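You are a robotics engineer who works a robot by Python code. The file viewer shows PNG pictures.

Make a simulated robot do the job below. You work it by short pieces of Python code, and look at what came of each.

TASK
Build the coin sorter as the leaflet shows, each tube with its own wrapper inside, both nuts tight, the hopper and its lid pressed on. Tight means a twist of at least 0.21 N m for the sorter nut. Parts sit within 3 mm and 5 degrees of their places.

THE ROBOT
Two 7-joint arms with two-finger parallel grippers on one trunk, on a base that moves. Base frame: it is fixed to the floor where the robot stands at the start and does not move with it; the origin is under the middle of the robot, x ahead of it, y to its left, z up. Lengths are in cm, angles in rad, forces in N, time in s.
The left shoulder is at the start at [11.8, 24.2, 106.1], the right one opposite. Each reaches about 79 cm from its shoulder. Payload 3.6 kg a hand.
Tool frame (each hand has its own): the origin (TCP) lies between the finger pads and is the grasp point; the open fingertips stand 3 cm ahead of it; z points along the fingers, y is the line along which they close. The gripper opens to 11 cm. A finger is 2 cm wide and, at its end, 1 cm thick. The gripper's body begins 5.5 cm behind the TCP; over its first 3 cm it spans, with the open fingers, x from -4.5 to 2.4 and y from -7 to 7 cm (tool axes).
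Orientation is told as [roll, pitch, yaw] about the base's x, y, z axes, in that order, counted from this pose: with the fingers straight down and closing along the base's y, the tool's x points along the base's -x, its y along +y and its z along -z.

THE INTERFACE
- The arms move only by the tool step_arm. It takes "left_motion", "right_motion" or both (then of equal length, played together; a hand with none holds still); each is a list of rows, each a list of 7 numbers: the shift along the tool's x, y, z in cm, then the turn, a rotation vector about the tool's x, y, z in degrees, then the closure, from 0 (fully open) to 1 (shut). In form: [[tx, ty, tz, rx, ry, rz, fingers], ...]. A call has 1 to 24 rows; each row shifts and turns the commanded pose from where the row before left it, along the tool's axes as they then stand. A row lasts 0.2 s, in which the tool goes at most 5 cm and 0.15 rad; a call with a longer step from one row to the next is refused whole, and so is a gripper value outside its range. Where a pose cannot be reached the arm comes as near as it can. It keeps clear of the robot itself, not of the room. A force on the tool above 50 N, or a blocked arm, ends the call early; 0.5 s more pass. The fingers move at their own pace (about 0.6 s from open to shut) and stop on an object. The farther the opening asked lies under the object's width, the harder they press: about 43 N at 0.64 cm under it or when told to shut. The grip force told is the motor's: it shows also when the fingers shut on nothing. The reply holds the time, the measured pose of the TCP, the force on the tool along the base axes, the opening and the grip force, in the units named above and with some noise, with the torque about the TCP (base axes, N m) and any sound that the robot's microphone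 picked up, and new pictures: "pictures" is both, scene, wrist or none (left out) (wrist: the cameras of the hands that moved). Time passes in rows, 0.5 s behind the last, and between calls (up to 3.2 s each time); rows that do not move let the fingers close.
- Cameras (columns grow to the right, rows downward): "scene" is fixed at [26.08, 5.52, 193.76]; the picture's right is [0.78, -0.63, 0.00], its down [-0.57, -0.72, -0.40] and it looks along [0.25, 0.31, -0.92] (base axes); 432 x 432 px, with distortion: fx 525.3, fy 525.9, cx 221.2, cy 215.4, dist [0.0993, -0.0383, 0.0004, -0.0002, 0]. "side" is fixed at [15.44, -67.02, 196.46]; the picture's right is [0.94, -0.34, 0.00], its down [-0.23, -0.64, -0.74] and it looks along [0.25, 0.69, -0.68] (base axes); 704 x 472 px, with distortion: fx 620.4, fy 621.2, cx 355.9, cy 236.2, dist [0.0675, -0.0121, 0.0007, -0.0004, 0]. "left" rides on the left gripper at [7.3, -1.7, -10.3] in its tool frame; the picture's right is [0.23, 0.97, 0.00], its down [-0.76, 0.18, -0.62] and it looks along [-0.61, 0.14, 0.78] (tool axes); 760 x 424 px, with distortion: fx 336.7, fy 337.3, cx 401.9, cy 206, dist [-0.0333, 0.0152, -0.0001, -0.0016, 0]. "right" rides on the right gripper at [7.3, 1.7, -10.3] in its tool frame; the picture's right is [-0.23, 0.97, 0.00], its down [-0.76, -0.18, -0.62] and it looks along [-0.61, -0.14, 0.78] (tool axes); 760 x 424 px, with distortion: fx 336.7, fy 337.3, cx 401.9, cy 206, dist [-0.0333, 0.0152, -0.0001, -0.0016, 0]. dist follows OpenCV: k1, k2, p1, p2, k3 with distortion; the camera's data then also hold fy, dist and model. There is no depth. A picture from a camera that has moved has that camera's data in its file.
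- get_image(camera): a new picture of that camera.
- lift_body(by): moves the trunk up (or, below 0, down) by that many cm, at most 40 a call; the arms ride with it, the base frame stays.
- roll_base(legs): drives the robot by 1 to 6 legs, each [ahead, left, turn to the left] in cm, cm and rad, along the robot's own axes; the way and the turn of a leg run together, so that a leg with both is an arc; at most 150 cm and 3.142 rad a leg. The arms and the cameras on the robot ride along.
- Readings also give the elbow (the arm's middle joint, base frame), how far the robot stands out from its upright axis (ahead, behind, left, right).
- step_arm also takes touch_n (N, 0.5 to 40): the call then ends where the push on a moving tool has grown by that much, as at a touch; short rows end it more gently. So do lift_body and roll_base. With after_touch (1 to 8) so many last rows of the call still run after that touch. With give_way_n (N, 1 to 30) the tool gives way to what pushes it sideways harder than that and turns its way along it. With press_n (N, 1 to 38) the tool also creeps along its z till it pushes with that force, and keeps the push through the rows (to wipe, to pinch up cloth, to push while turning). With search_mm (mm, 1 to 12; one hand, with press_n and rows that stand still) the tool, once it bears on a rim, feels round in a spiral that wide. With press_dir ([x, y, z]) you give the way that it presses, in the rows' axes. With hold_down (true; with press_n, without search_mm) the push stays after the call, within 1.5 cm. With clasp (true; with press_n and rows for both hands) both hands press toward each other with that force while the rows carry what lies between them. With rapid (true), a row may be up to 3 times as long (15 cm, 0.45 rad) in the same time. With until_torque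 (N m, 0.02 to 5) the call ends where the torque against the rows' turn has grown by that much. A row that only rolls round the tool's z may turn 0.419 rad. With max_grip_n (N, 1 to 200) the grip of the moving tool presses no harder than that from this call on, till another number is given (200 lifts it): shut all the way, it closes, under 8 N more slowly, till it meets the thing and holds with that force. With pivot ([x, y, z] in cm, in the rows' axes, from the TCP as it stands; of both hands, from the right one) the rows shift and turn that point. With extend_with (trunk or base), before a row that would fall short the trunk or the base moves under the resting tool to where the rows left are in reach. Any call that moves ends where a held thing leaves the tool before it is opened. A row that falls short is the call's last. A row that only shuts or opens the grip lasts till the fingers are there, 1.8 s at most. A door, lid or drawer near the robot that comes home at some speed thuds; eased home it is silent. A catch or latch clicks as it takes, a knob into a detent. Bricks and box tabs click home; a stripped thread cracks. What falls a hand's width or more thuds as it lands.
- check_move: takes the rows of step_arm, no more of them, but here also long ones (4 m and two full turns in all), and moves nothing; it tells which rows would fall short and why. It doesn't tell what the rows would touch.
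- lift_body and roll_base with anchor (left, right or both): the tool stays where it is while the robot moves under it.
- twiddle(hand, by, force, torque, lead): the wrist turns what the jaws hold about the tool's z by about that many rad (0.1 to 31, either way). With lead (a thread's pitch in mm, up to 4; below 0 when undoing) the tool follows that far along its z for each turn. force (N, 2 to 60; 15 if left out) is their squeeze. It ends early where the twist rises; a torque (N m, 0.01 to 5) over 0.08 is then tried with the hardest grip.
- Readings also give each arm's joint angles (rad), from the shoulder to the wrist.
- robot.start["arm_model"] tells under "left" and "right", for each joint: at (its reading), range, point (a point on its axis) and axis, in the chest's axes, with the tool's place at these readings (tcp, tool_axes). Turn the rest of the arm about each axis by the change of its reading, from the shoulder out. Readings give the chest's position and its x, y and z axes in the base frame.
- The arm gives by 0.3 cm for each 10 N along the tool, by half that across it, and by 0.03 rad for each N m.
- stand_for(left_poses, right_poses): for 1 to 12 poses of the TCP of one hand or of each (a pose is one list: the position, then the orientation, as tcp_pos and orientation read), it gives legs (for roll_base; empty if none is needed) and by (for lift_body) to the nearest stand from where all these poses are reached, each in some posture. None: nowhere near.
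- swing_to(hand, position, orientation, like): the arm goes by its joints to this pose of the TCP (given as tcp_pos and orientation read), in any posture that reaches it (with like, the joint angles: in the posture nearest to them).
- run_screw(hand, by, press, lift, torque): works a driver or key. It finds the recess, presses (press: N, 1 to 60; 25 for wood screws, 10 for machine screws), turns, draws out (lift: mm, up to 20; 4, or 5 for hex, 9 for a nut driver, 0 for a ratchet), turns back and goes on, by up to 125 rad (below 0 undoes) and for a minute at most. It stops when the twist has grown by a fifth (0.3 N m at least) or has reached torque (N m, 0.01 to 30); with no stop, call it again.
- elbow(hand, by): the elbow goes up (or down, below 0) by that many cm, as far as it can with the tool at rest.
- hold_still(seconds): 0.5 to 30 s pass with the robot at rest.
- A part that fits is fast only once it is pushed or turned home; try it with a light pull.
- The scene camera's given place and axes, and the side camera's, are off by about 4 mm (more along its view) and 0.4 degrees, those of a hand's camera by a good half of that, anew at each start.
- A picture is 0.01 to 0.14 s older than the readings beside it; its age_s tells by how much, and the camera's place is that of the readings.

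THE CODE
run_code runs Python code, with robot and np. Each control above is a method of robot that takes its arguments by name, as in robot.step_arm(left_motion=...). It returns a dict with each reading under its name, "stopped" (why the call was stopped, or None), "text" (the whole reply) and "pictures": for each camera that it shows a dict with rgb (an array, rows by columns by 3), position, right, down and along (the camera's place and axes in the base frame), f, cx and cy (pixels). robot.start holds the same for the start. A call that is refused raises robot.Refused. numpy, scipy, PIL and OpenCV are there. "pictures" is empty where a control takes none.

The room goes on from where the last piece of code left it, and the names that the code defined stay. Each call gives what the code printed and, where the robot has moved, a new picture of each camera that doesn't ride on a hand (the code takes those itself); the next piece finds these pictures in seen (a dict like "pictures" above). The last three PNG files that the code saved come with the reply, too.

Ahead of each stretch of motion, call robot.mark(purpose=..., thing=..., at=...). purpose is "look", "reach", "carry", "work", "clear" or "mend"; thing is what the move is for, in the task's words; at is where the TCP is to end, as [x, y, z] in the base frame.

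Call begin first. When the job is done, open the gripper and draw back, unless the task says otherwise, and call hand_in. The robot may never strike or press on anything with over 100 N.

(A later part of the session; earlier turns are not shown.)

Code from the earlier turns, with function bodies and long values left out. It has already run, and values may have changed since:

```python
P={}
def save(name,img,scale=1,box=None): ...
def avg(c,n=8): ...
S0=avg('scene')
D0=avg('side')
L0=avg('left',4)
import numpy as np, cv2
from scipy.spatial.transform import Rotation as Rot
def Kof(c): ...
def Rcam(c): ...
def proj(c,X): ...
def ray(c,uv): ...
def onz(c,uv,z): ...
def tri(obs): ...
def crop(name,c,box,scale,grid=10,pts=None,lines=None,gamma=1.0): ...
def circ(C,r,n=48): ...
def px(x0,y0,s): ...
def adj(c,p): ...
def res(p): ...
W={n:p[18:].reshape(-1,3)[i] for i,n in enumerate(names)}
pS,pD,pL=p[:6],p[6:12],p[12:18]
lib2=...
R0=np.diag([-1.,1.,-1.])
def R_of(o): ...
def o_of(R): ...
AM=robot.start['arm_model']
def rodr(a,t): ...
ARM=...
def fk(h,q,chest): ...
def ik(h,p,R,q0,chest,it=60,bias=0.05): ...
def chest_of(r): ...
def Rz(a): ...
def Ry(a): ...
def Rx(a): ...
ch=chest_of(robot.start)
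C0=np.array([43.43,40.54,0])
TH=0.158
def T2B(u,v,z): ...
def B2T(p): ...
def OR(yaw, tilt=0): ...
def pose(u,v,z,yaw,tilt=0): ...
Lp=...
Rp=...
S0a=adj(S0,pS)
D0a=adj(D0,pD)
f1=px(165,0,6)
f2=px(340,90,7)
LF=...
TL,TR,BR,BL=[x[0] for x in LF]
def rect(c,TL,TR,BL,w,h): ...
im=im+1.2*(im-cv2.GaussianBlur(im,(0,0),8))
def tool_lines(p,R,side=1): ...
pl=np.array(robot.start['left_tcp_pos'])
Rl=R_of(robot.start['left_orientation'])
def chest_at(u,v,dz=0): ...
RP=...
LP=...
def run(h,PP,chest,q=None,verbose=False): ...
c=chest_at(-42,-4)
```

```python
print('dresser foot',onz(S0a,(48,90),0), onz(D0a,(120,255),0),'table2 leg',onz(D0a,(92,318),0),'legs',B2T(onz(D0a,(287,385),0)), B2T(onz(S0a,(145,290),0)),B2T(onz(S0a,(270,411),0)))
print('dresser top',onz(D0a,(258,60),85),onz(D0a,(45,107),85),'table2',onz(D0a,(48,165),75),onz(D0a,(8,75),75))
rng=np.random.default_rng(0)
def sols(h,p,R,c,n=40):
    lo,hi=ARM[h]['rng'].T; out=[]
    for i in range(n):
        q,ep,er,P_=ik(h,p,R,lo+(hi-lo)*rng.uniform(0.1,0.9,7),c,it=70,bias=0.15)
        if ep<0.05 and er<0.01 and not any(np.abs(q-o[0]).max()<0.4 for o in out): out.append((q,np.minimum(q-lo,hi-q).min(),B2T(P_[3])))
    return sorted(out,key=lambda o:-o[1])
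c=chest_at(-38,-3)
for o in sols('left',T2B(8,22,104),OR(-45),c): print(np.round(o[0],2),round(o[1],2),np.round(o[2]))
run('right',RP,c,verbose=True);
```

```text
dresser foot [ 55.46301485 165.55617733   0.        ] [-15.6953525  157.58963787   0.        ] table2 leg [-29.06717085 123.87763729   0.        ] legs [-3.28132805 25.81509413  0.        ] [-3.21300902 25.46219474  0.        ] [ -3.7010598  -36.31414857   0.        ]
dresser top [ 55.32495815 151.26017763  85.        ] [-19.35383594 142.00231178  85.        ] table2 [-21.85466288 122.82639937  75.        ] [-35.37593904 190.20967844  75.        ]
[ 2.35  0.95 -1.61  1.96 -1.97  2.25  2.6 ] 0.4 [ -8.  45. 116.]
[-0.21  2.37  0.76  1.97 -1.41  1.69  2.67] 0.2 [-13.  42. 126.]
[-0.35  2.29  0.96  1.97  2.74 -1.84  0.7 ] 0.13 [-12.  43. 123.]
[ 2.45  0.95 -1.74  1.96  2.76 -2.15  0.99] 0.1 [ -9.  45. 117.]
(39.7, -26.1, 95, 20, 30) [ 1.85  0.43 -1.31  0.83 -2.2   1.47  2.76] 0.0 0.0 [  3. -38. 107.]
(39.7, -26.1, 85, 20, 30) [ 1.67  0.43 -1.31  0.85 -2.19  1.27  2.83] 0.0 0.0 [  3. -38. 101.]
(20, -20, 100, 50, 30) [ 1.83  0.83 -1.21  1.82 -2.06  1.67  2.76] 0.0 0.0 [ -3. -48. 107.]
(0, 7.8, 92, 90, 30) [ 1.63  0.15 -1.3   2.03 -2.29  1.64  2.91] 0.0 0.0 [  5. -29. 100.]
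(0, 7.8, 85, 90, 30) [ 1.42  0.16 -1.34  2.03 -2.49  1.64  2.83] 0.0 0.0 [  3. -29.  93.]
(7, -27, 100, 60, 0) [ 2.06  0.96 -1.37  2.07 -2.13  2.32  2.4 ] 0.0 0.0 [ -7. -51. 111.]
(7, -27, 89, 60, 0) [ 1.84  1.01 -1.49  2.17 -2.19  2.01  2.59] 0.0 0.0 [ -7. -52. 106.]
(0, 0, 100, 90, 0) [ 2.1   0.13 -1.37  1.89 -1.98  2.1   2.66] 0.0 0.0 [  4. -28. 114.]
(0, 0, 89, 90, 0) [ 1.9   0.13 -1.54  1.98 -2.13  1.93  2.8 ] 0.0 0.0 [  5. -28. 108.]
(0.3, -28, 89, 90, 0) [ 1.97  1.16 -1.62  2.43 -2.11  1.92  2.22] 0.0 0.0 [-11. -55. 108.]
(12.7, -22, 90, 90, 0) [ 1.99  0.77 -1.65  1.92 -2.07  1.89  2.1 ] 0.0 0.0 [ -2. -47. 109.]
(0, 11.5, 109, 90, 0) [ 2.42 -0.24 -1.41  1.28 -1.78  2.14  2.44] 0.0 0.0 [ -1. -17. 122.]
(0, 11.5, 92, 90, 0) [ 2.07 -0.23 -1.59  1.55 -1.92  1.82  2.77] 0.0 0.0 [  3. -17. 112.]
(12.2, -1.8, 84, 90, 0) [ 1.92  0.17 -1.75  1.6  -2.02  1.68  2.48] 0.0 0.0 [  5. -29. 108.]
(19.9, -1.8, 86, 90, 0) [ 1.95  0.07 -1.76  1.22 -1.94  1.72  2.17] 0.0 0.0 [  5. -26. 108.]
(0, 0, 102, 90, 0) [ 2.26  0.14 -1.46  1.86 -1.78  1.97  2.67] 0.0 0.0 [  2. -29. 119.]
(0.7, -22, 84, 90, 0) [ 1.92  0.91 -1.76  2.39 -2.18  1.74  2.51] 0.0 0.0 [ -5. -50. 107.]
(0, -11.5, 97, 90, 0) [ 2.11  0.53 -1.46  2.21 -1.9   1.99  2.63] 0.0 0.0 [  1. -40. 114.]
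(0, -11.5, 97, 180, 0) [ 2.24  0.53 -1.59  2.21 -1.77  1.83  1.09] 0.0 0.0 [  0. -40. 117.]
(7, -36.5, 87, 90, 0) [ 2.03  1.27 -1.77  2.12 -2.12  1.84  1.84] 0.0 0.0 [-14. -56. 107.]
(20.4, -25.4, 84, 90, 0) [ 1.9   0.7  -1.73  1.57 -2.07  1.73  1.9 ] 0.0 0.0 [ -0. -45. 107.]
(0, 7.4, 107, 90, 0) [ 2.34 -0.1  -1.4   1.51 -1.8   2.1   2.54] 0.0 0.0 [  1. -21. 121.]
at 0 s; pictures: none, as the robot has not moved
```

```python
def rows_from(p,R,poses,grip):
    rows=[]
    for i,(p1,R1) in enumerate(poses):
        g=grip[i] if np.ndim(grip) else grip
        rows.append([*(R.T@(p1-p)),*np.degrees(Rot.from_matrix(R.T@R1).as_rotvec()),float(g)]); p,R=p1,R1
    return [[float(x) for x in r] for r in rows]
def virt(su,sv,u,v,z,yw,tl):
    return np.array([u-su-0.16,v-sv+0.23,z]),Rz(-TH)@OR(yw,tl)
st=robot.start
RPa=[(39.7,-26.1,95,25,25),(39.7,-26.1,85,25,25),(20,-20,100,60,25),(0,7.8,92,105,25),(0,7.8,86,105,25),(7,-27,100,70,0),(7,-27,89,70,0),(0,0,100,90,0),(0,0,89,90,0),(12.7,-22,90,90,0),(0,11.5,109,90,0),(0,11.5,92,90,0),(12.2,-1.8,84,90,0),(0,0,102,90,0),(0,7.4,107,90,0)]
for su,sv in [(-38,0),(-36,0),(-40,0)]:
    rows=rows_from(np.array(st['right_tcp_pos']),R_of(st['right_orientation']),[virt(su,sv,*a) for a in RPa],0)
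    try: print(su,sv,robot.check_move(right_motion=rows)['text'])
    except robot.Refused as e: print('ref',e)
LPa=[(12,18.7,100,0,0),(12,18.7,89,0,0),(0,3.6,100,-90,0),(0,3.6,89,-90,0),(7,18.7,89,-90,0),(0,-7.9,100,-90,0),(0,-7.9,89,-90,0),(0,-11.5,98,-90,0)]
rows=rows_from(np.array(st['left_tcp_pos']),R_of(st['left_orientation']),[virt(-38,0,*a) for a in LPa],0)
print(robot.check_move(left_motion=rows)['text'])
c=chest_at(-38,0)
run('left',LP,c,q=[2.35,0.95,-1.61,1.96,-1.97,2.25,2.6],verbose=True); print()
run('left',LP,c,q=[2.45,0.95,-1.74,1.96,2.76,-2.15,0.99],verbose=True);
```

```text
-38 0 every row is in reach
-36 0 every row is in reach
-40 0 right hand would fall short: row 1, 2 (row 1: the arm is stretched; short by 0.9 cm and 0.017 rad; another posture of the arm reaches the last pose; with extend_with the robot looks for a place from which the rows are in reach)
left hand would fall short: row 3, 4, 5, 6, 7, 8 (row 3: joint 2 at its end (1 is at the shoulder); short by 9.2 cm and 0.663 rad; another posture of the arm reaches the last pose; with extend_with the robot looks for a place from which the rows are in reach)
(12, 18.7, 100, 0, 0) [ 1.77  0.66 -1.03  1.83 -2.8   2.86  3.  ] 0.63 0.018 [  0.  41. 105.]
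(12, 18.7, 89, 0, 0) [ 1.45  0.68 -0.95  1.86 -2.86  2.7   3.  ] 1.93 0.088 [-2. 42. 97.]
(0, 3.6, 100, -90, 0) [ 1.96  0.3  -1.22  2.07 -2.16  2.35  2.52] 0.0 0.0 [  4.  31. 110.]
(0, 3.6, 89, -90, 0) [ 1.81  0.35 -1.46  2.17 -2.24  2.05  2.7 ] 0.0 0.0 [  4.  32. 105.]
(7, 18.7, 89, -90, 0) [ 1.92  0.85 -1.58  2.15 -2.13  1.93  2.25] 0.0 0.0 [ -3.  46. 107.]
(0, -7.9, 100, -90, 0) [ 2.14 -0.02 -1.41  1.73 -1.95  2.06  2.67] 0.0 0.0 [  4.  21. 115.]
(0, -7.9, 89, -90, 0) [ 1.93 -0.02 -1.57  1.82 -2.1   1.88  2.81] 0.0 0.0 [  5.  21. 108.]
(18.5, 26.2, 91, -90, 0) [ 2.09  0.82 -1.77  1.66 -2.    1.85  1.8 ] 0.0 0.0 [ -3.  45. 111.]
(-1.3, 26.2, 91, -90, 0) [ 2.1   1.23 -1.66  2.47 -2.04  1.94  2.18] 0.0 0.0 [-13.  53. 109.]
(0, -7.9, 103, -90, 0) [ 2.26 -0.02 -1.44  1.68 -1.81  2.01  2.64] 0.0 0.0 [  2.  21. 119.]
(0.3, 18.4, 84, -90, 0) [ 1.9   0.9  -1.74  2.4  -2.19  1.76  2.53] 0.0 0.0 [ -4.  47. 106.]
(0, -11.5, 95, -90, 0) [ 2.05 -0.13 -1.48  1.65 -2.02  1.97  2.72] 0.0 0.0 [  4.  17. 112.]
(16.6, 17, 84, -90, 0) [ 1.91  0.65 -1.74  1.73 -2.07  1.72  2.12] 0.0 0.0 [  0.  41. 107.]
(0, 11.5, 100, 0, 0) [ 1.71  0.63 -0.97  2.   -2.7   2.86  3.  ] 8.82 0.245 [  0.  41. 104.]
(0, 11.5, 100, -90, 0) [ 1.94  0.57 -1.18  2.22 -2.12  2.38  2.39] 0.0 0.0 [  1.  39. 110.]
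(0, 11.5, 100, -150, 0) [ 2.17  0.63 -1.42  2.22 -1.85  2.06  1.47] 0.0 0.0 [ -1.  40. 115.]

(12, 18.7, 100, 0, 0) [ 2.36  0.73 -1.8   1.85  2.59 -1.93  1.71] 0.0 0.0 [ -4.  43. 118.]
(12, 18.7, 89, 0, 0) [ 2.04  0.77 -1.74  1.95  2.25 -1.79  1.72] 0.0 0.0 [ -2.  44. 110.]
(0, 3.6, 100, -90, 0) [ 2.18  0.36 -1.44  2.07  2.62 -2.    0.84] 0.0 0.0 [  2.  32. 116.]
(0, 3.6, 89, -90, 0) [ 1.97  0.35 -1.61  2.17  2.24 -1.83  0.81] 0.0 0.0 [  4.  32. 109.]
(7, 18.7, 89, -90, 0) [ 1.93  0.85 -1.6   2.15  2.26 -1.91  0.35] 0.0 0.0 [ -3.  46. 108.]
(0, -7.9, 100, -90, 0) [ 2.26 -0.01 -1.52  1.73  2.59 -1.88  0.77] 0.0 0.0 [  2.  21. 119.]
(0, -7.9, 89, -90, 0) [ 2.   -0.02 -1.63  1.82  2.25 -1.78  0.81] 0.0 0.0 [  5.  21. 110.]
(18.5, 26.2, 91, -90, 0) [ 1.92  0.83 -1.53  1.66  2.3  -2.03 -0.07] 0.0 0.0 [ -3.  45. 107.]
(-1.3, 26.2, 91, -90, 0) [ 2.04  1.23 -1.6   2.47  2.38 -1.97  0.33] 0.0 0.0 [-13.  53. 108.]
(0, -7.9, 103, -90, 0) [ 2.33 -0.01 -1.5   1.68  2.68 -1.92  0.76] 0.0 0.0 [  1.  21. 121.]
(0.3, 18.4, 84, -90, 0) [ 1.84  0.9  -1.68  2.4   2.05 -1.81  0.5 ] 0.0 0.0 [ -5.  47. 105.]
(0, -11.5, 95, -90, 0) [ 2.13 -0.13 -1.55  1.65  2.43 -1.85  0.79] 0.0 0.0 [  3.  17. 114.]
(16.6, 17, 84, -90, 0) [ 1.76  0.66 -1.54  1.73  2.1  -1.89  0.11] 0.0 0.0 [  0.  41. 104.]
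(0, 11.5, 100, 0, 0) [ 2.48  0.62 -1.74  2.22  2.63 -1.73  2.05] 0.0 0.0 [ -4.  40. 121.]
(0, 11.5, 100, -90, 0) [ 2.19  0.63 -1.43  2.22  2.68 -2.05  0.75] 0.0 0.0 [ -1.  40. 115.]
(0, 11.5, 100, -150, 0) [ 2.14  0.62 -1.38  2.22  2.7  -2.1  -0.25] 0.0 0.0 [ -0.  40. 114.]
at 0 s; pictures: scene, side
```

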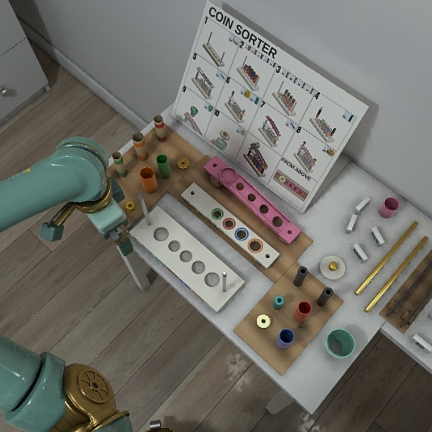

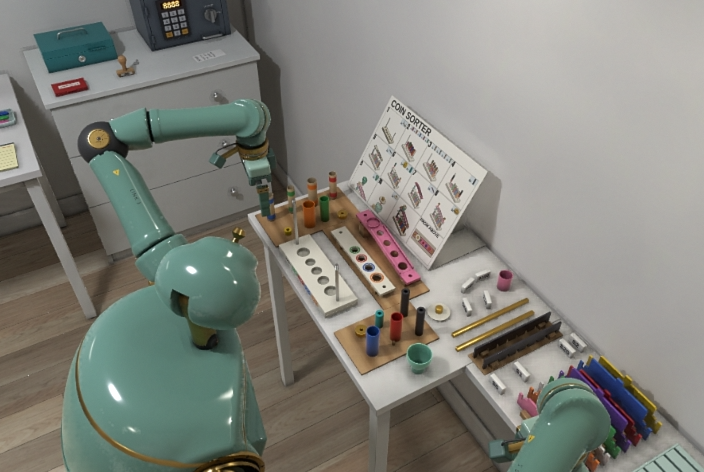

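```python
LAST={}
def upd(r):
    LAST.update({k:v for k,v in r.items() if k not in('pictures',)}); return r
def tp(h): return np.array(LAST[h+'_tcp_pos'],float),R_of(LAST[h+'_orientation'])
def show(h=None):
    for hh in ([h] if h else ['left','right']):
        p,R=tp(hh); o=o_of(Rz(-TH)@R)
        print(hh,'T',np.round(B2T(p),2),'rpy',np.round(np.degrees(o),2),'F',LAST[hh+'_wrist_force'],'M',LAST[hh+'_moment'],'w',LAST[hh+'_gripper_width'],'g',LAST[hh+'_grip_force'],'elb',np.round(B2T(LAST[hh+'_elbow']),0),'q',LAST[hh+'_joint angles'])
    print('t',LAST['clock'],'stopped',LAST.get('stopped'))
upd(robot.start)
robot.mark(purpose='reach',thing='pink cup tube',at=[float(x) for x in T2B(19.5,-35.6,106)])
r=upd(robot.roll_base(legs=[[9.8,33.8,0.153]]))
print(r['text']); show()
print(B2T([*r['robot x, y, heading'][:2],0]))
L1=avg('left',3); R1=avg('right',3)
save('l.png',L1['rgb'],1.7); save('r.png',R1['rgb'],1.7)
```

```text
clock: 2.3
left_tcp_pos: [32.21, 85.47, 107.27]
left_orientation: [0.006, -0.004, 0.154]
left_wrist_force: [-0.1, -0.4, -0.2]
left_moment: [0.03, -0.01, 0.0]
left_gripper_width: 11.0
left_grip_force: 0.0
left_joint angles: [0.805, 2.34, -0.36, 2.032, 2.862, -1.847, 0.684]
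left_elbow: [3.53, 82.0, 125.6]
right_tcp_pos: [68.13, 7.84, 106.12]
right_orientation: [0.0, 0.001, 0.154]
right_wrist_force: [-0.8, -0.1, 0.0]
right_moment: [0.02, -0.05, -0.01]
right_gripper_width: 11.02
right_grip_force: 0.0
right_joint angles: [2.309, 0.899, -1.66, 1.4, -2.25, 2.416, 2.749]
right_elbow: [45.36, -7.07, 115.38]
trunk travel left (down, up): [-18.0, 58.3]
robot x, y, heading: [6.87, 34.3, 0.157]
stands out: [61.6, 31.0, 54.4, 53.4]
chest position: [16.9, 35.93, 106.65]
chest axes: [[0.9499, 0.1474, -0.2755], [-0.1531, 0.9882, 0.001], [0.2724, 0.0412, 0.9613]]
left T [ -4.01  46.14 107.27] rpy [ 0.34 -0.23 -0.23] F [-0.1, -0.4, -0.2] M [0.03, -0.01, 0.0] w 11.0 g 0.0 elb [-33.  47. 126.] q [0.805, 2.34, -0.36, 2.032, 2.862, -1.847, 0.684]
right T [ 19.25 -36.18 106.12] rpy [ 0.    0.06 -0.23] F [-0.8, -0.1, 0.0] M [0.02, -0.05, -0.01] w 11.02 g 0.0 elb [ -6. -47. 115.] q [2.309, 0.899, -1.66, 1.4, -2.25, 2.416, 2.749]
t 2.3 stopped None
[-37.08642967  -0.40979824   0.        ]
at 2 s; pictures: scene, side, l.png, r.png
```

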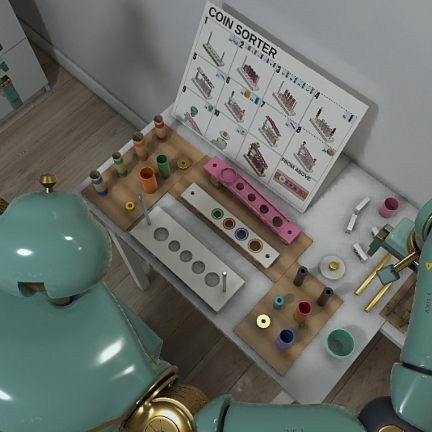

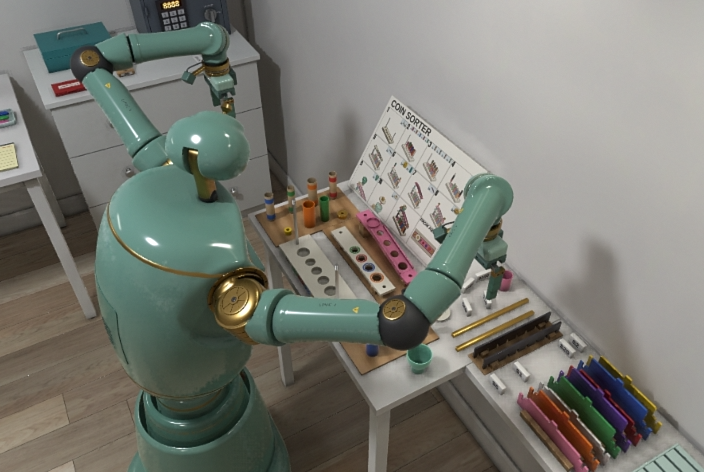

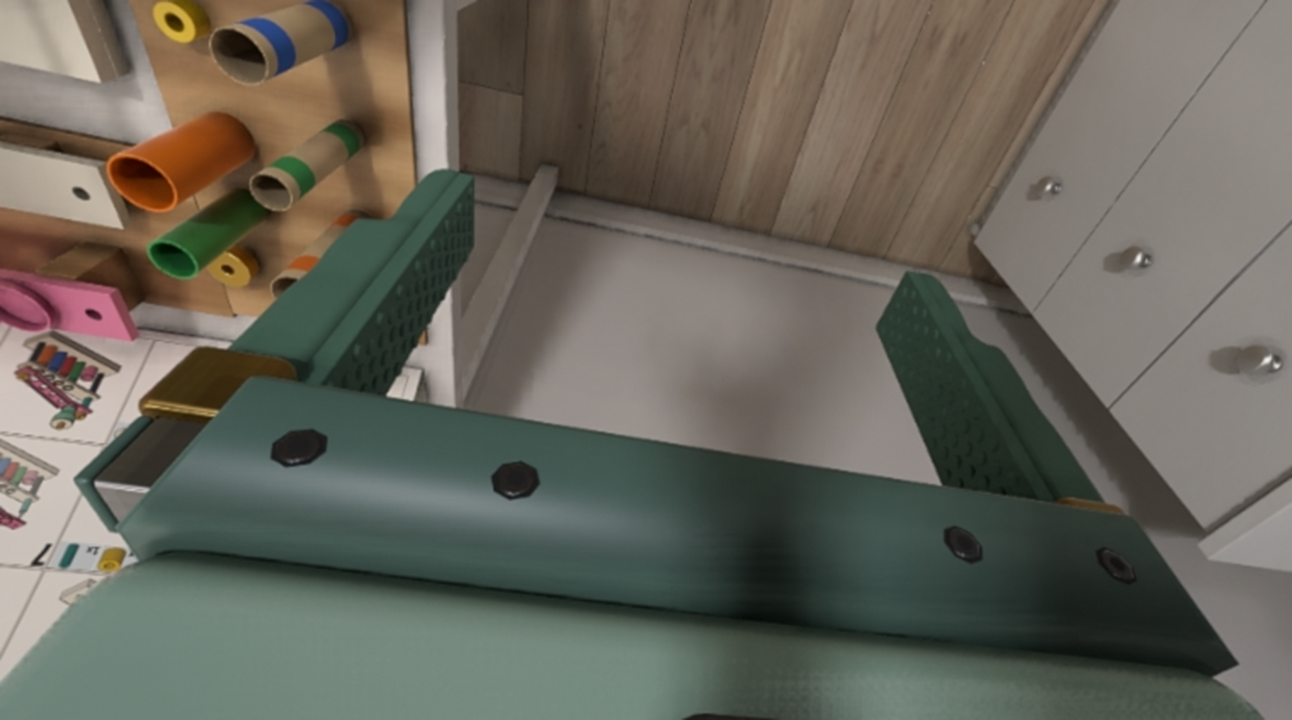

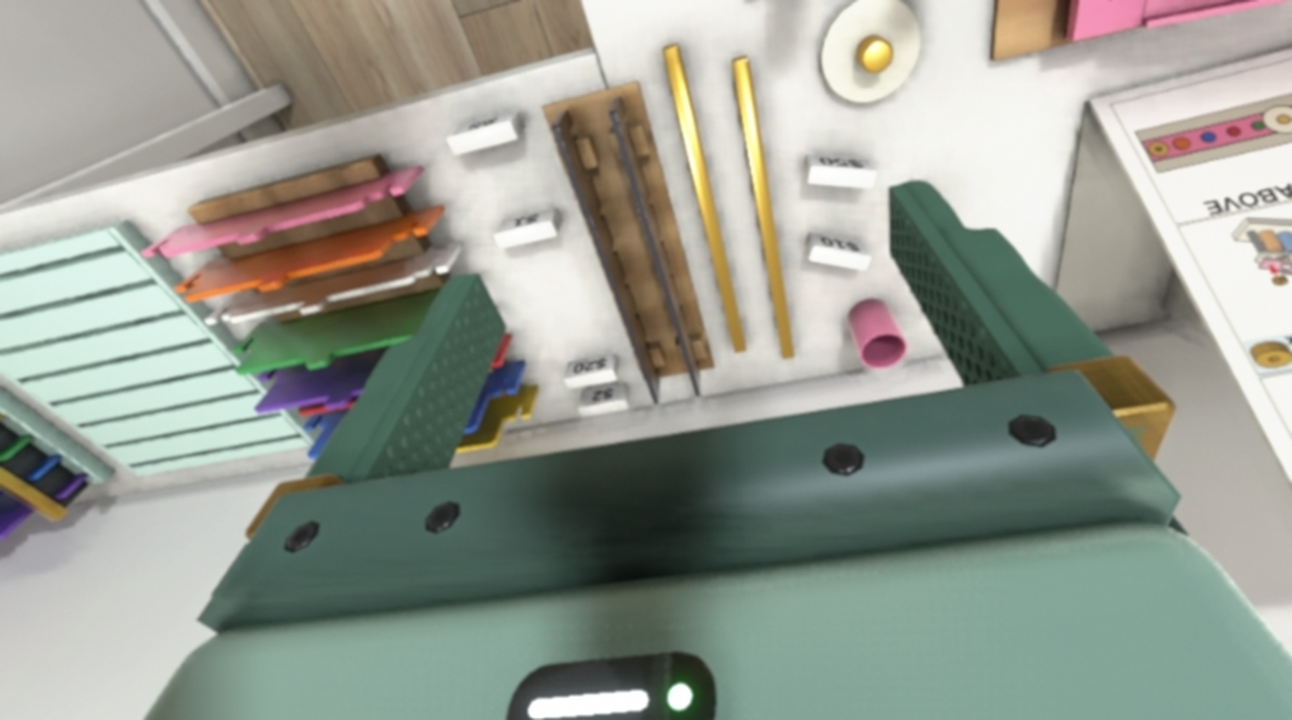

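```python
lib3=r'''
IMG={}
CAL={k:np.zeros(6) for k in ['left','right','scene','side']}
def toT(c):
    q=dict(c); q['position']=B2T(c['position']); M=Rcam(c)@Rz(TH); q['right'],q['down'],q['along']=M; return q
def snap(cam,name=None,n=4):
    rs=[robot.get_image(camera=cam) for i in range(n)]
    ps=[r['pictures'][cam] for r in rs]
    q=dict(ps[0]); q['rgb']=np.mean([p['rgb'].astype(np.float32) for p in ps],0)
    for k in ['position','right','down','along']: q[k]=np.mean([p[k] for p in ps],0)
    q['sd']=(np.std([p['position'] for p in ps],0),np.std([p['along'] for p in ps],0))
    q=toT(q); q['cam']=cam
    if name: IMG[name]=q
    return q
def corr(c,p=None):
    if p is None: p=CAL[c['cam']]
    q=dict(c); M=Rcam(c); q['position']=c['position']+M.T@p[:3]
    q['right'],q['down'],q['along']=Rot.from_rotvec(p[3:]).as_matrix().T@M
    return q
def cam_(n): return corr(IMG[n])
def edges(c,uv,nrm,w=3.0,minc=4.0,sig=None,sm=0.7):
    img=c.get('sm')
    img=cv2.GaussianBlur(np.asarray(c['rgb'],np.float32),(0,0),sm)
    s=np.arange(-w-1,w+1.001,0.25); tan=np.c_[-nrm[:,1],nrm[:,0]]
    prof=0
    for t in (-0.8,0,0.8):
        X=(uv[:,None,:]+t*tan[:,None,:]+s[None,:,None]*nrm[:,None,:]).astype(np.float32)
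        prof=prof+cv2.remap(img,X[...,0],X[...,1],cv2.INTER_CUBIC,borderMode=cv2.BORDER_REPLICATE)/3
    g=np.linalg.norm(prof[:,4:]-prof[:,:-4],axis=2); ss=s[2:-2]
    sig=sig or w
    pk=np.zeros_like(g,bool); pk[:,1:-1]=(g[:,1:-1]>=g[:,:-2])&(g[:,1:-1]>g[:,2:])
    sc=g*pk*np.exp(-0.5*(ss/sig)**2); k=np.clip(sc.argmax(1),1,len(ss)-2); i=np.arange(len(k))
    a,b,d=g[i,k-1],g[i,k],g[i,k+1]; off=0.5*(a-d)/np.minimum(a-2*b+d,-1e-6)*0.25
    H,Wd=img.shape[:2]
    ok=(sc.max(1)>0)&(b>minc)&(uv[:,0]>3)&(uv[:,0]<Wd-4)&(uv[:,1]>3)&(uv[:,1]<H-4)
    return uv+(ss[k]+off)[:,None]*nrm,ok
def basis(ax):
    ax=ax/np.linalg.norm(ax); e1=np.cross([0,1,0],ax); e1/=np.linalg.norm(e1); return e1,np.cross(ax,e1),ax
ZU=np.array([0,0,1.])
def circ_pts(c,C,r,arc=None,ax=ZU,n=None):
    # arc: (a0,a1) degrees measured from the direction toward the camera
    e1,e2,ax=basis(ax); d=c['position']-C; a0=np.arctan2(d@e2,d@e1)
    if n is None: n=int(np.clip(2*np.pi*r*c['f']/np.linalg.norm(d)/2,16,90))
    t=np.linspace(-180,180,n,endpoint=False)
    if arc is not None:
        arcs=arc if np.ndim(arc)>1 else [arc]
        t=t[np.any([((t-a)%360)<=(b-a) for a,b in arcs],0)]
    t=a0+np.radians(t); f=lambda t:proj(c,C+r*(np.outer(np.cos(t),e1)+np.outer(np.sin(t),e2)))
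    uv=f(t); tn=f(t+1e-3)-uv; tn/=np.linalg.norm(tn,axis=1)[:,None]
    return uv,np.c_[tn[:,1],-tn[:,0]]
def sil_pts(c,C,r,h0,h1,side,ax=ZU):
    ax=ax/np.linalg.norm(ax); d=c['position']-C; d=d-ax*(d@ax); D=np.linalg.norm(d); d/=D; e=np.cross(ax,d)
    off=r*(d*r/D+side*e*np.sqrt(1-(r/D)**2))
    L=np.linalg.norm(np.diff(proj(c,[C+off+h0*ax,C+off+h1*ax]),axis=0))
    h=np.linspace(h0,h1,int(np.clip(L/2,4,40))); uv=proj(c,C+off+np.outer(h,ax)); tn=proj(c,C+off+np.outer(h+1e-3,ax))-uv; tn/=np.linalg.norm(tn,axis=1)[:,None]
    return uv,np.c_[tn[:,1],-tn[:,0]]
def line_pts(c,A,B):
    L=np.linalg.norm(np.diff(proj(c,[A,B]),axis=0)); t=np.linspace(0,1,int(np.clip(L/3,4,50)))
    uv=proj(c,A+np.outer(t,B-A)); tn=proj(c,A+np.outer(t+1e-4,B-A))-uv; tn/=np.linalg.norm(tn,axis=1)[:,None]
    return uv,np.c_[tn[:,1],-tn[:,0]]
def crays(c,uv):
    p=cv2.undistortPointsIter(np.array(uv,float).reshape(-1,1,2),Kof(c),np.array(c['dist'],float),None,None,(3,50,1e-9)).reshape(-1,2)
    return np.c_[p,np.ones(len(p))]
def res_circ(c,xy,C,r,ax=ZU):
    M=np.array([c['right'],c['down'],c['along']]); ax=M@(ax/np.linalg.norm(ax)); Cc=M@(C-c['position'])
    dn=xy@ax; t=(Cc@ax)/dn; X=xy*t[:,None]-Cc; rho=np.linalg.norm(X,axis=1); e=X/rho[:,None]
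    g=t[:,None]*(e-np.outer((e*xy).sum(1)/dn,ax))
    return (rho-r)/np.linalg.norm(g[:,:2],axis=1)*c['f']
def res_sil(c,xy,C,r,ax=ZU):
    M=np.array([c['right'],c['down'],c['along']]); ax=M@(ax/np.linalg.norm(ax)); Cc=M@(C-c['position'])
    n=np.cross(xy,ax); nn=np.linalg.norm(n,axis=1); dist=np.abs(n@Cc)/nn
    Cp=Cc-ax*(Cc@ax); t=(xy@Cp)/nn**2
    return (dist-r)/t*c['f']
def res_line(c,xy,A,B):
    M=np.array([c['right'],c['down'],c['along']]); n=np.cross(M@(A-c['position']),M@(B-c['position']))
    return xy@n/np.linalg.norm(n[:2])*c['f']
'''
open('lib3.py','w').write(lib3); exec(lib3)
for nm,c,cam in [('S0',S0,'scene'),('D0',D0,'side'),('L0',L0,'left')]:
    IMG[nm]=toT(c); IMG[nm]['cam']=cam
for nm,cam in [('L1','left'),('R1','right'),('S1','scene'),('D1','side')]:
    q=snap(cam,nm,8); print(nm,q['position'],q['sd'])
r=robot.get_image(camera='left'); print(r.keys()); print(r['text'])
for nm,cam,pp in [('S0','scene',pS),('D0','side',pD),('L0','left',pL)]:
    M=Rcam(dict(S0=S0,D0=D0,L0=L0)[nm]); CAL[cam]=np.r_[M@pp[:3],M@pp[3:]]
WT={n:B2T(W[n]) for n in W}
c=cam_('L1'); crop('l.png',c,(0,0,300,260),4,grid=20,pts=proj(c,list(WT.values())))
c=cam_('R1'); crop('r.png',c,(420,0,760,260),4,grid=20,pts=proj(c,list(WT.values())))
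```

```text
L1 [-11.29775573  44.3804328  117.65      ] (array([3.55271368e-15, 1.42108547e-14, 1.42108547e-14]), array([1.11022302e-16, 2.77555756e-17, 1.11022302e-16]))
R1 [ 12.05711858 -34.46642412 116.3       ] (array([0.00000000e+00, 0.00000000e+00, 1.42108547e-14]), array([1.11022302e-16, 6.93889390e-18, 1.11022302e-16]))
S1 [-22.64405453 -31.85388037 193.76      ] (array([7.10542736e-15, 0.00000000e+00, 0.00000000e+00]), array([2.77555756e-17, 0.00000000e+00, 0.00000000e+00]))
D1 [ -44.56521486 -101.816184    196.46      ] (array([0., 0., 0.]), array([0., 0., 0.]))
dict_keys(['stopped', 'text', 'taken', 'pictures'])
taken
at 2 s; pictures: l.png, r.png
```

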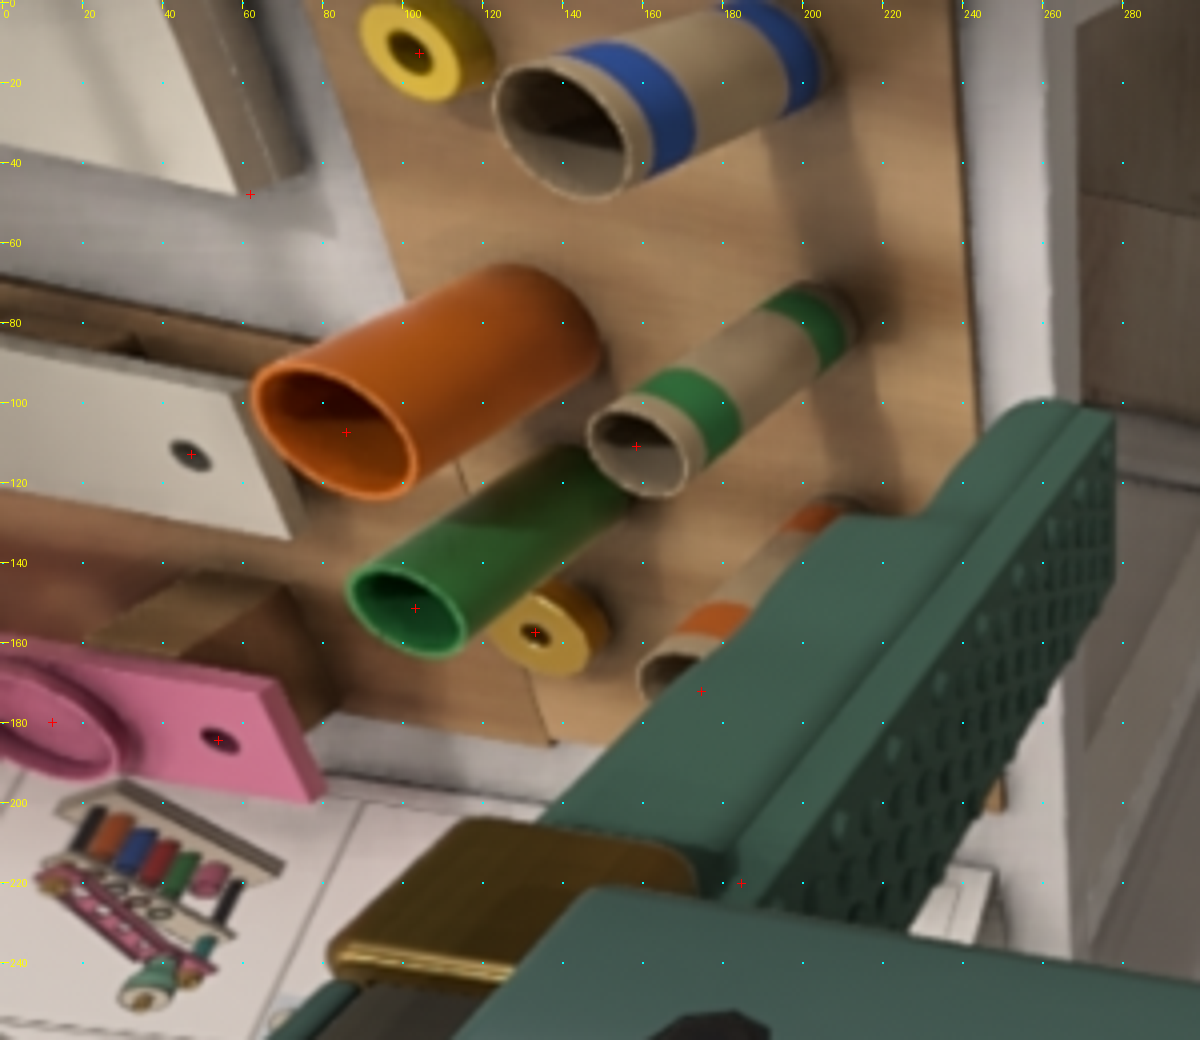

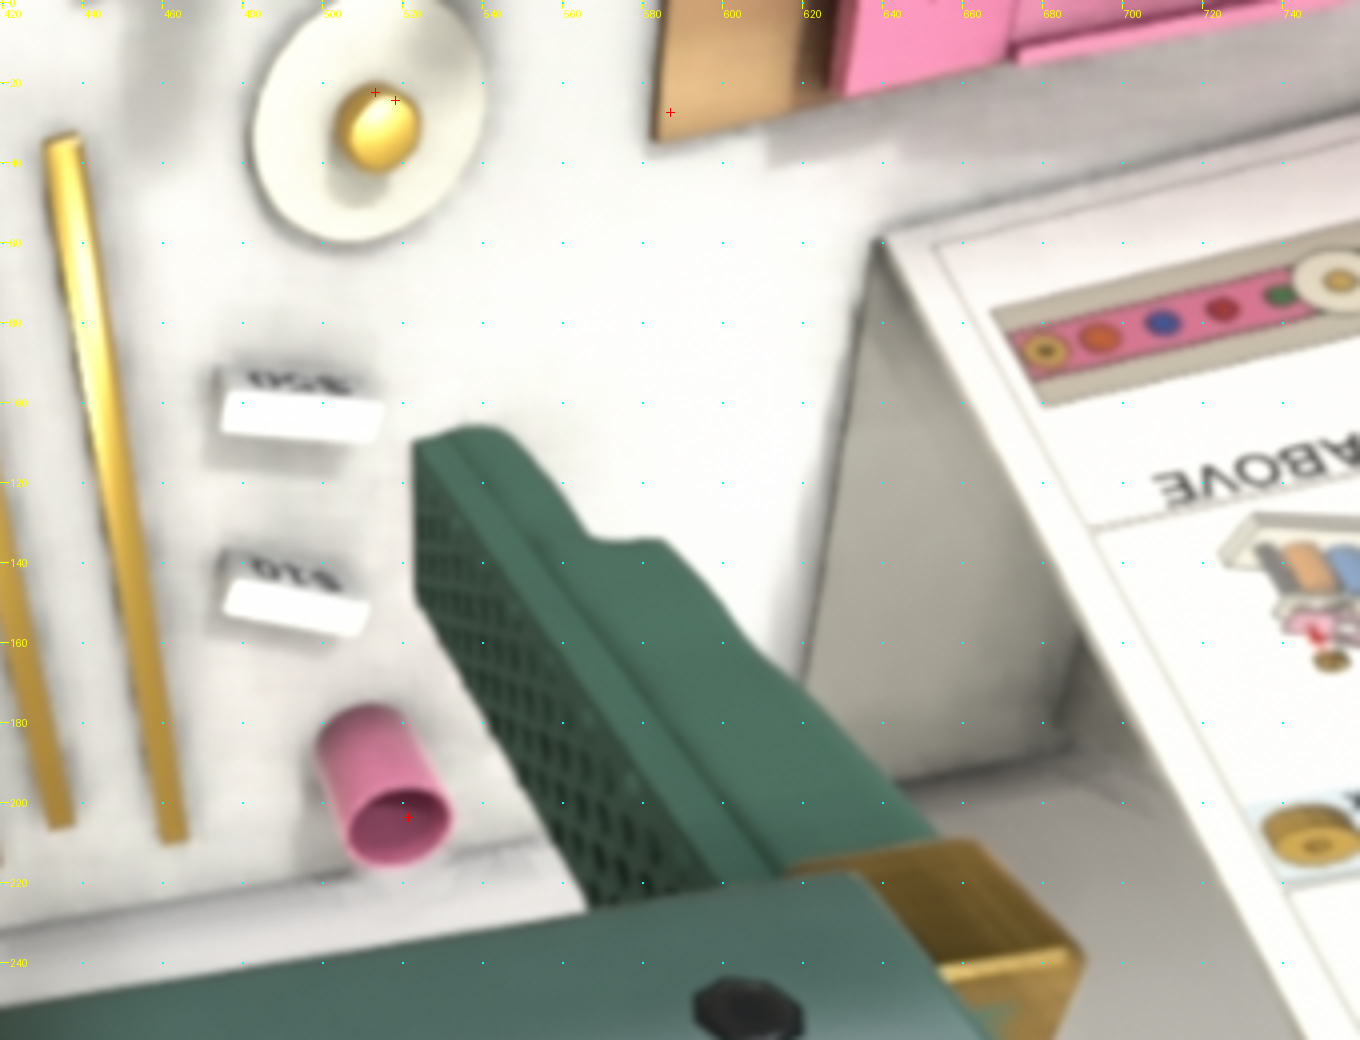

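```python
def mount(h,c,p,R):
    return R.T@(c['position']-p), Rcam(c)@R
def tpT(h):
    p,R=tp(h); return B2T(p),Rz(-TH)@R
for h,n in [('left','L1'),('right','R1')]:
    t,M=mount(h,IMG[n],*tpT(h)); print(h,t.round(3),M.round(4).tolist())
    t,M=mount(h,P[h],np.array(st[h+'_tcp_pos']),R_of(st[h+'_orientation'])); print(h,t.round(3),M.round(4).tolist())
    t,M=mount(h,r_['pictures'][h],*tp(h)) if False else (t,M)
def nominal(h):
    s=1 if h=='left' else -1
    t=np.array([7.3,-1.7*s,-10.3]); a=np.array([-0.608,0.142*s,0.7815]); a/=np.linalg.norm(a)
    rt=np.array([a[1],-a[0],0]); rt/=np.linalg.norm(rt); return t,np.array([rt,np.cross(a,rt),a])
print(nominal('left'))
def toolcam(c,h):
    q=dict(c); t,M=nominal(h); q['position']=t; q['right'],q['down'],q['along']=M; return q
def pads(w):
    return [np.array([[1,s*w/2,-4],[1,s*w/2,0],[1,s*w/2,3],[-1,s*w/2,3],[-1,s*w/2,0],[-1,s*w/2,-4]]) for s in (1,-1)]
for h,n in [('left','L1'),('right','R1')]:
    c=toolcam(IMG[n],h); crop(h+'.png',c,(170,80,650,310),3.2,grid=20,lines=[proj(c,l) for l in pads(11)],gamma=0.7)
```

```text
left [  7.238  -1.722 -10.42 ] [[0.2269, 0.9739, 0.0011], [-0.7633, 0.1785, -0.6209], [-0.6049, 0.1401, 0.7839]]
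left [  7.319  -1.79  -10.193] [[0.2284, 0.9736, -0.0012], [-0.7628, 0.1782, -0.6215], [-0.6049, 0.1428, 0.7834]]
right [  7.207   1.684 -10.173] [[-0.2272, 0.9739, -0.0012], [-0.7614, -0.1784, -0.6232], [-0.6071, -0.1407, 0.7821]]
right [  7.358   1.637 -10.372] [[-0.2281, 0.9736, 0.0007], [-0.7624, -0.1782, -0.6222], [-0.6056, -0.1425, 0.7829]]
(array([  7.3,  -1.7, -10.3]), array([[ 0.22743214,  0.97379393,  0.        ],
       [-0.76080307,  0.17768756, -0.62418413],
       [-0.60782672,  0.14195953,  0.78127727]]))
at 2 s; pictures: left.png, right.png
```

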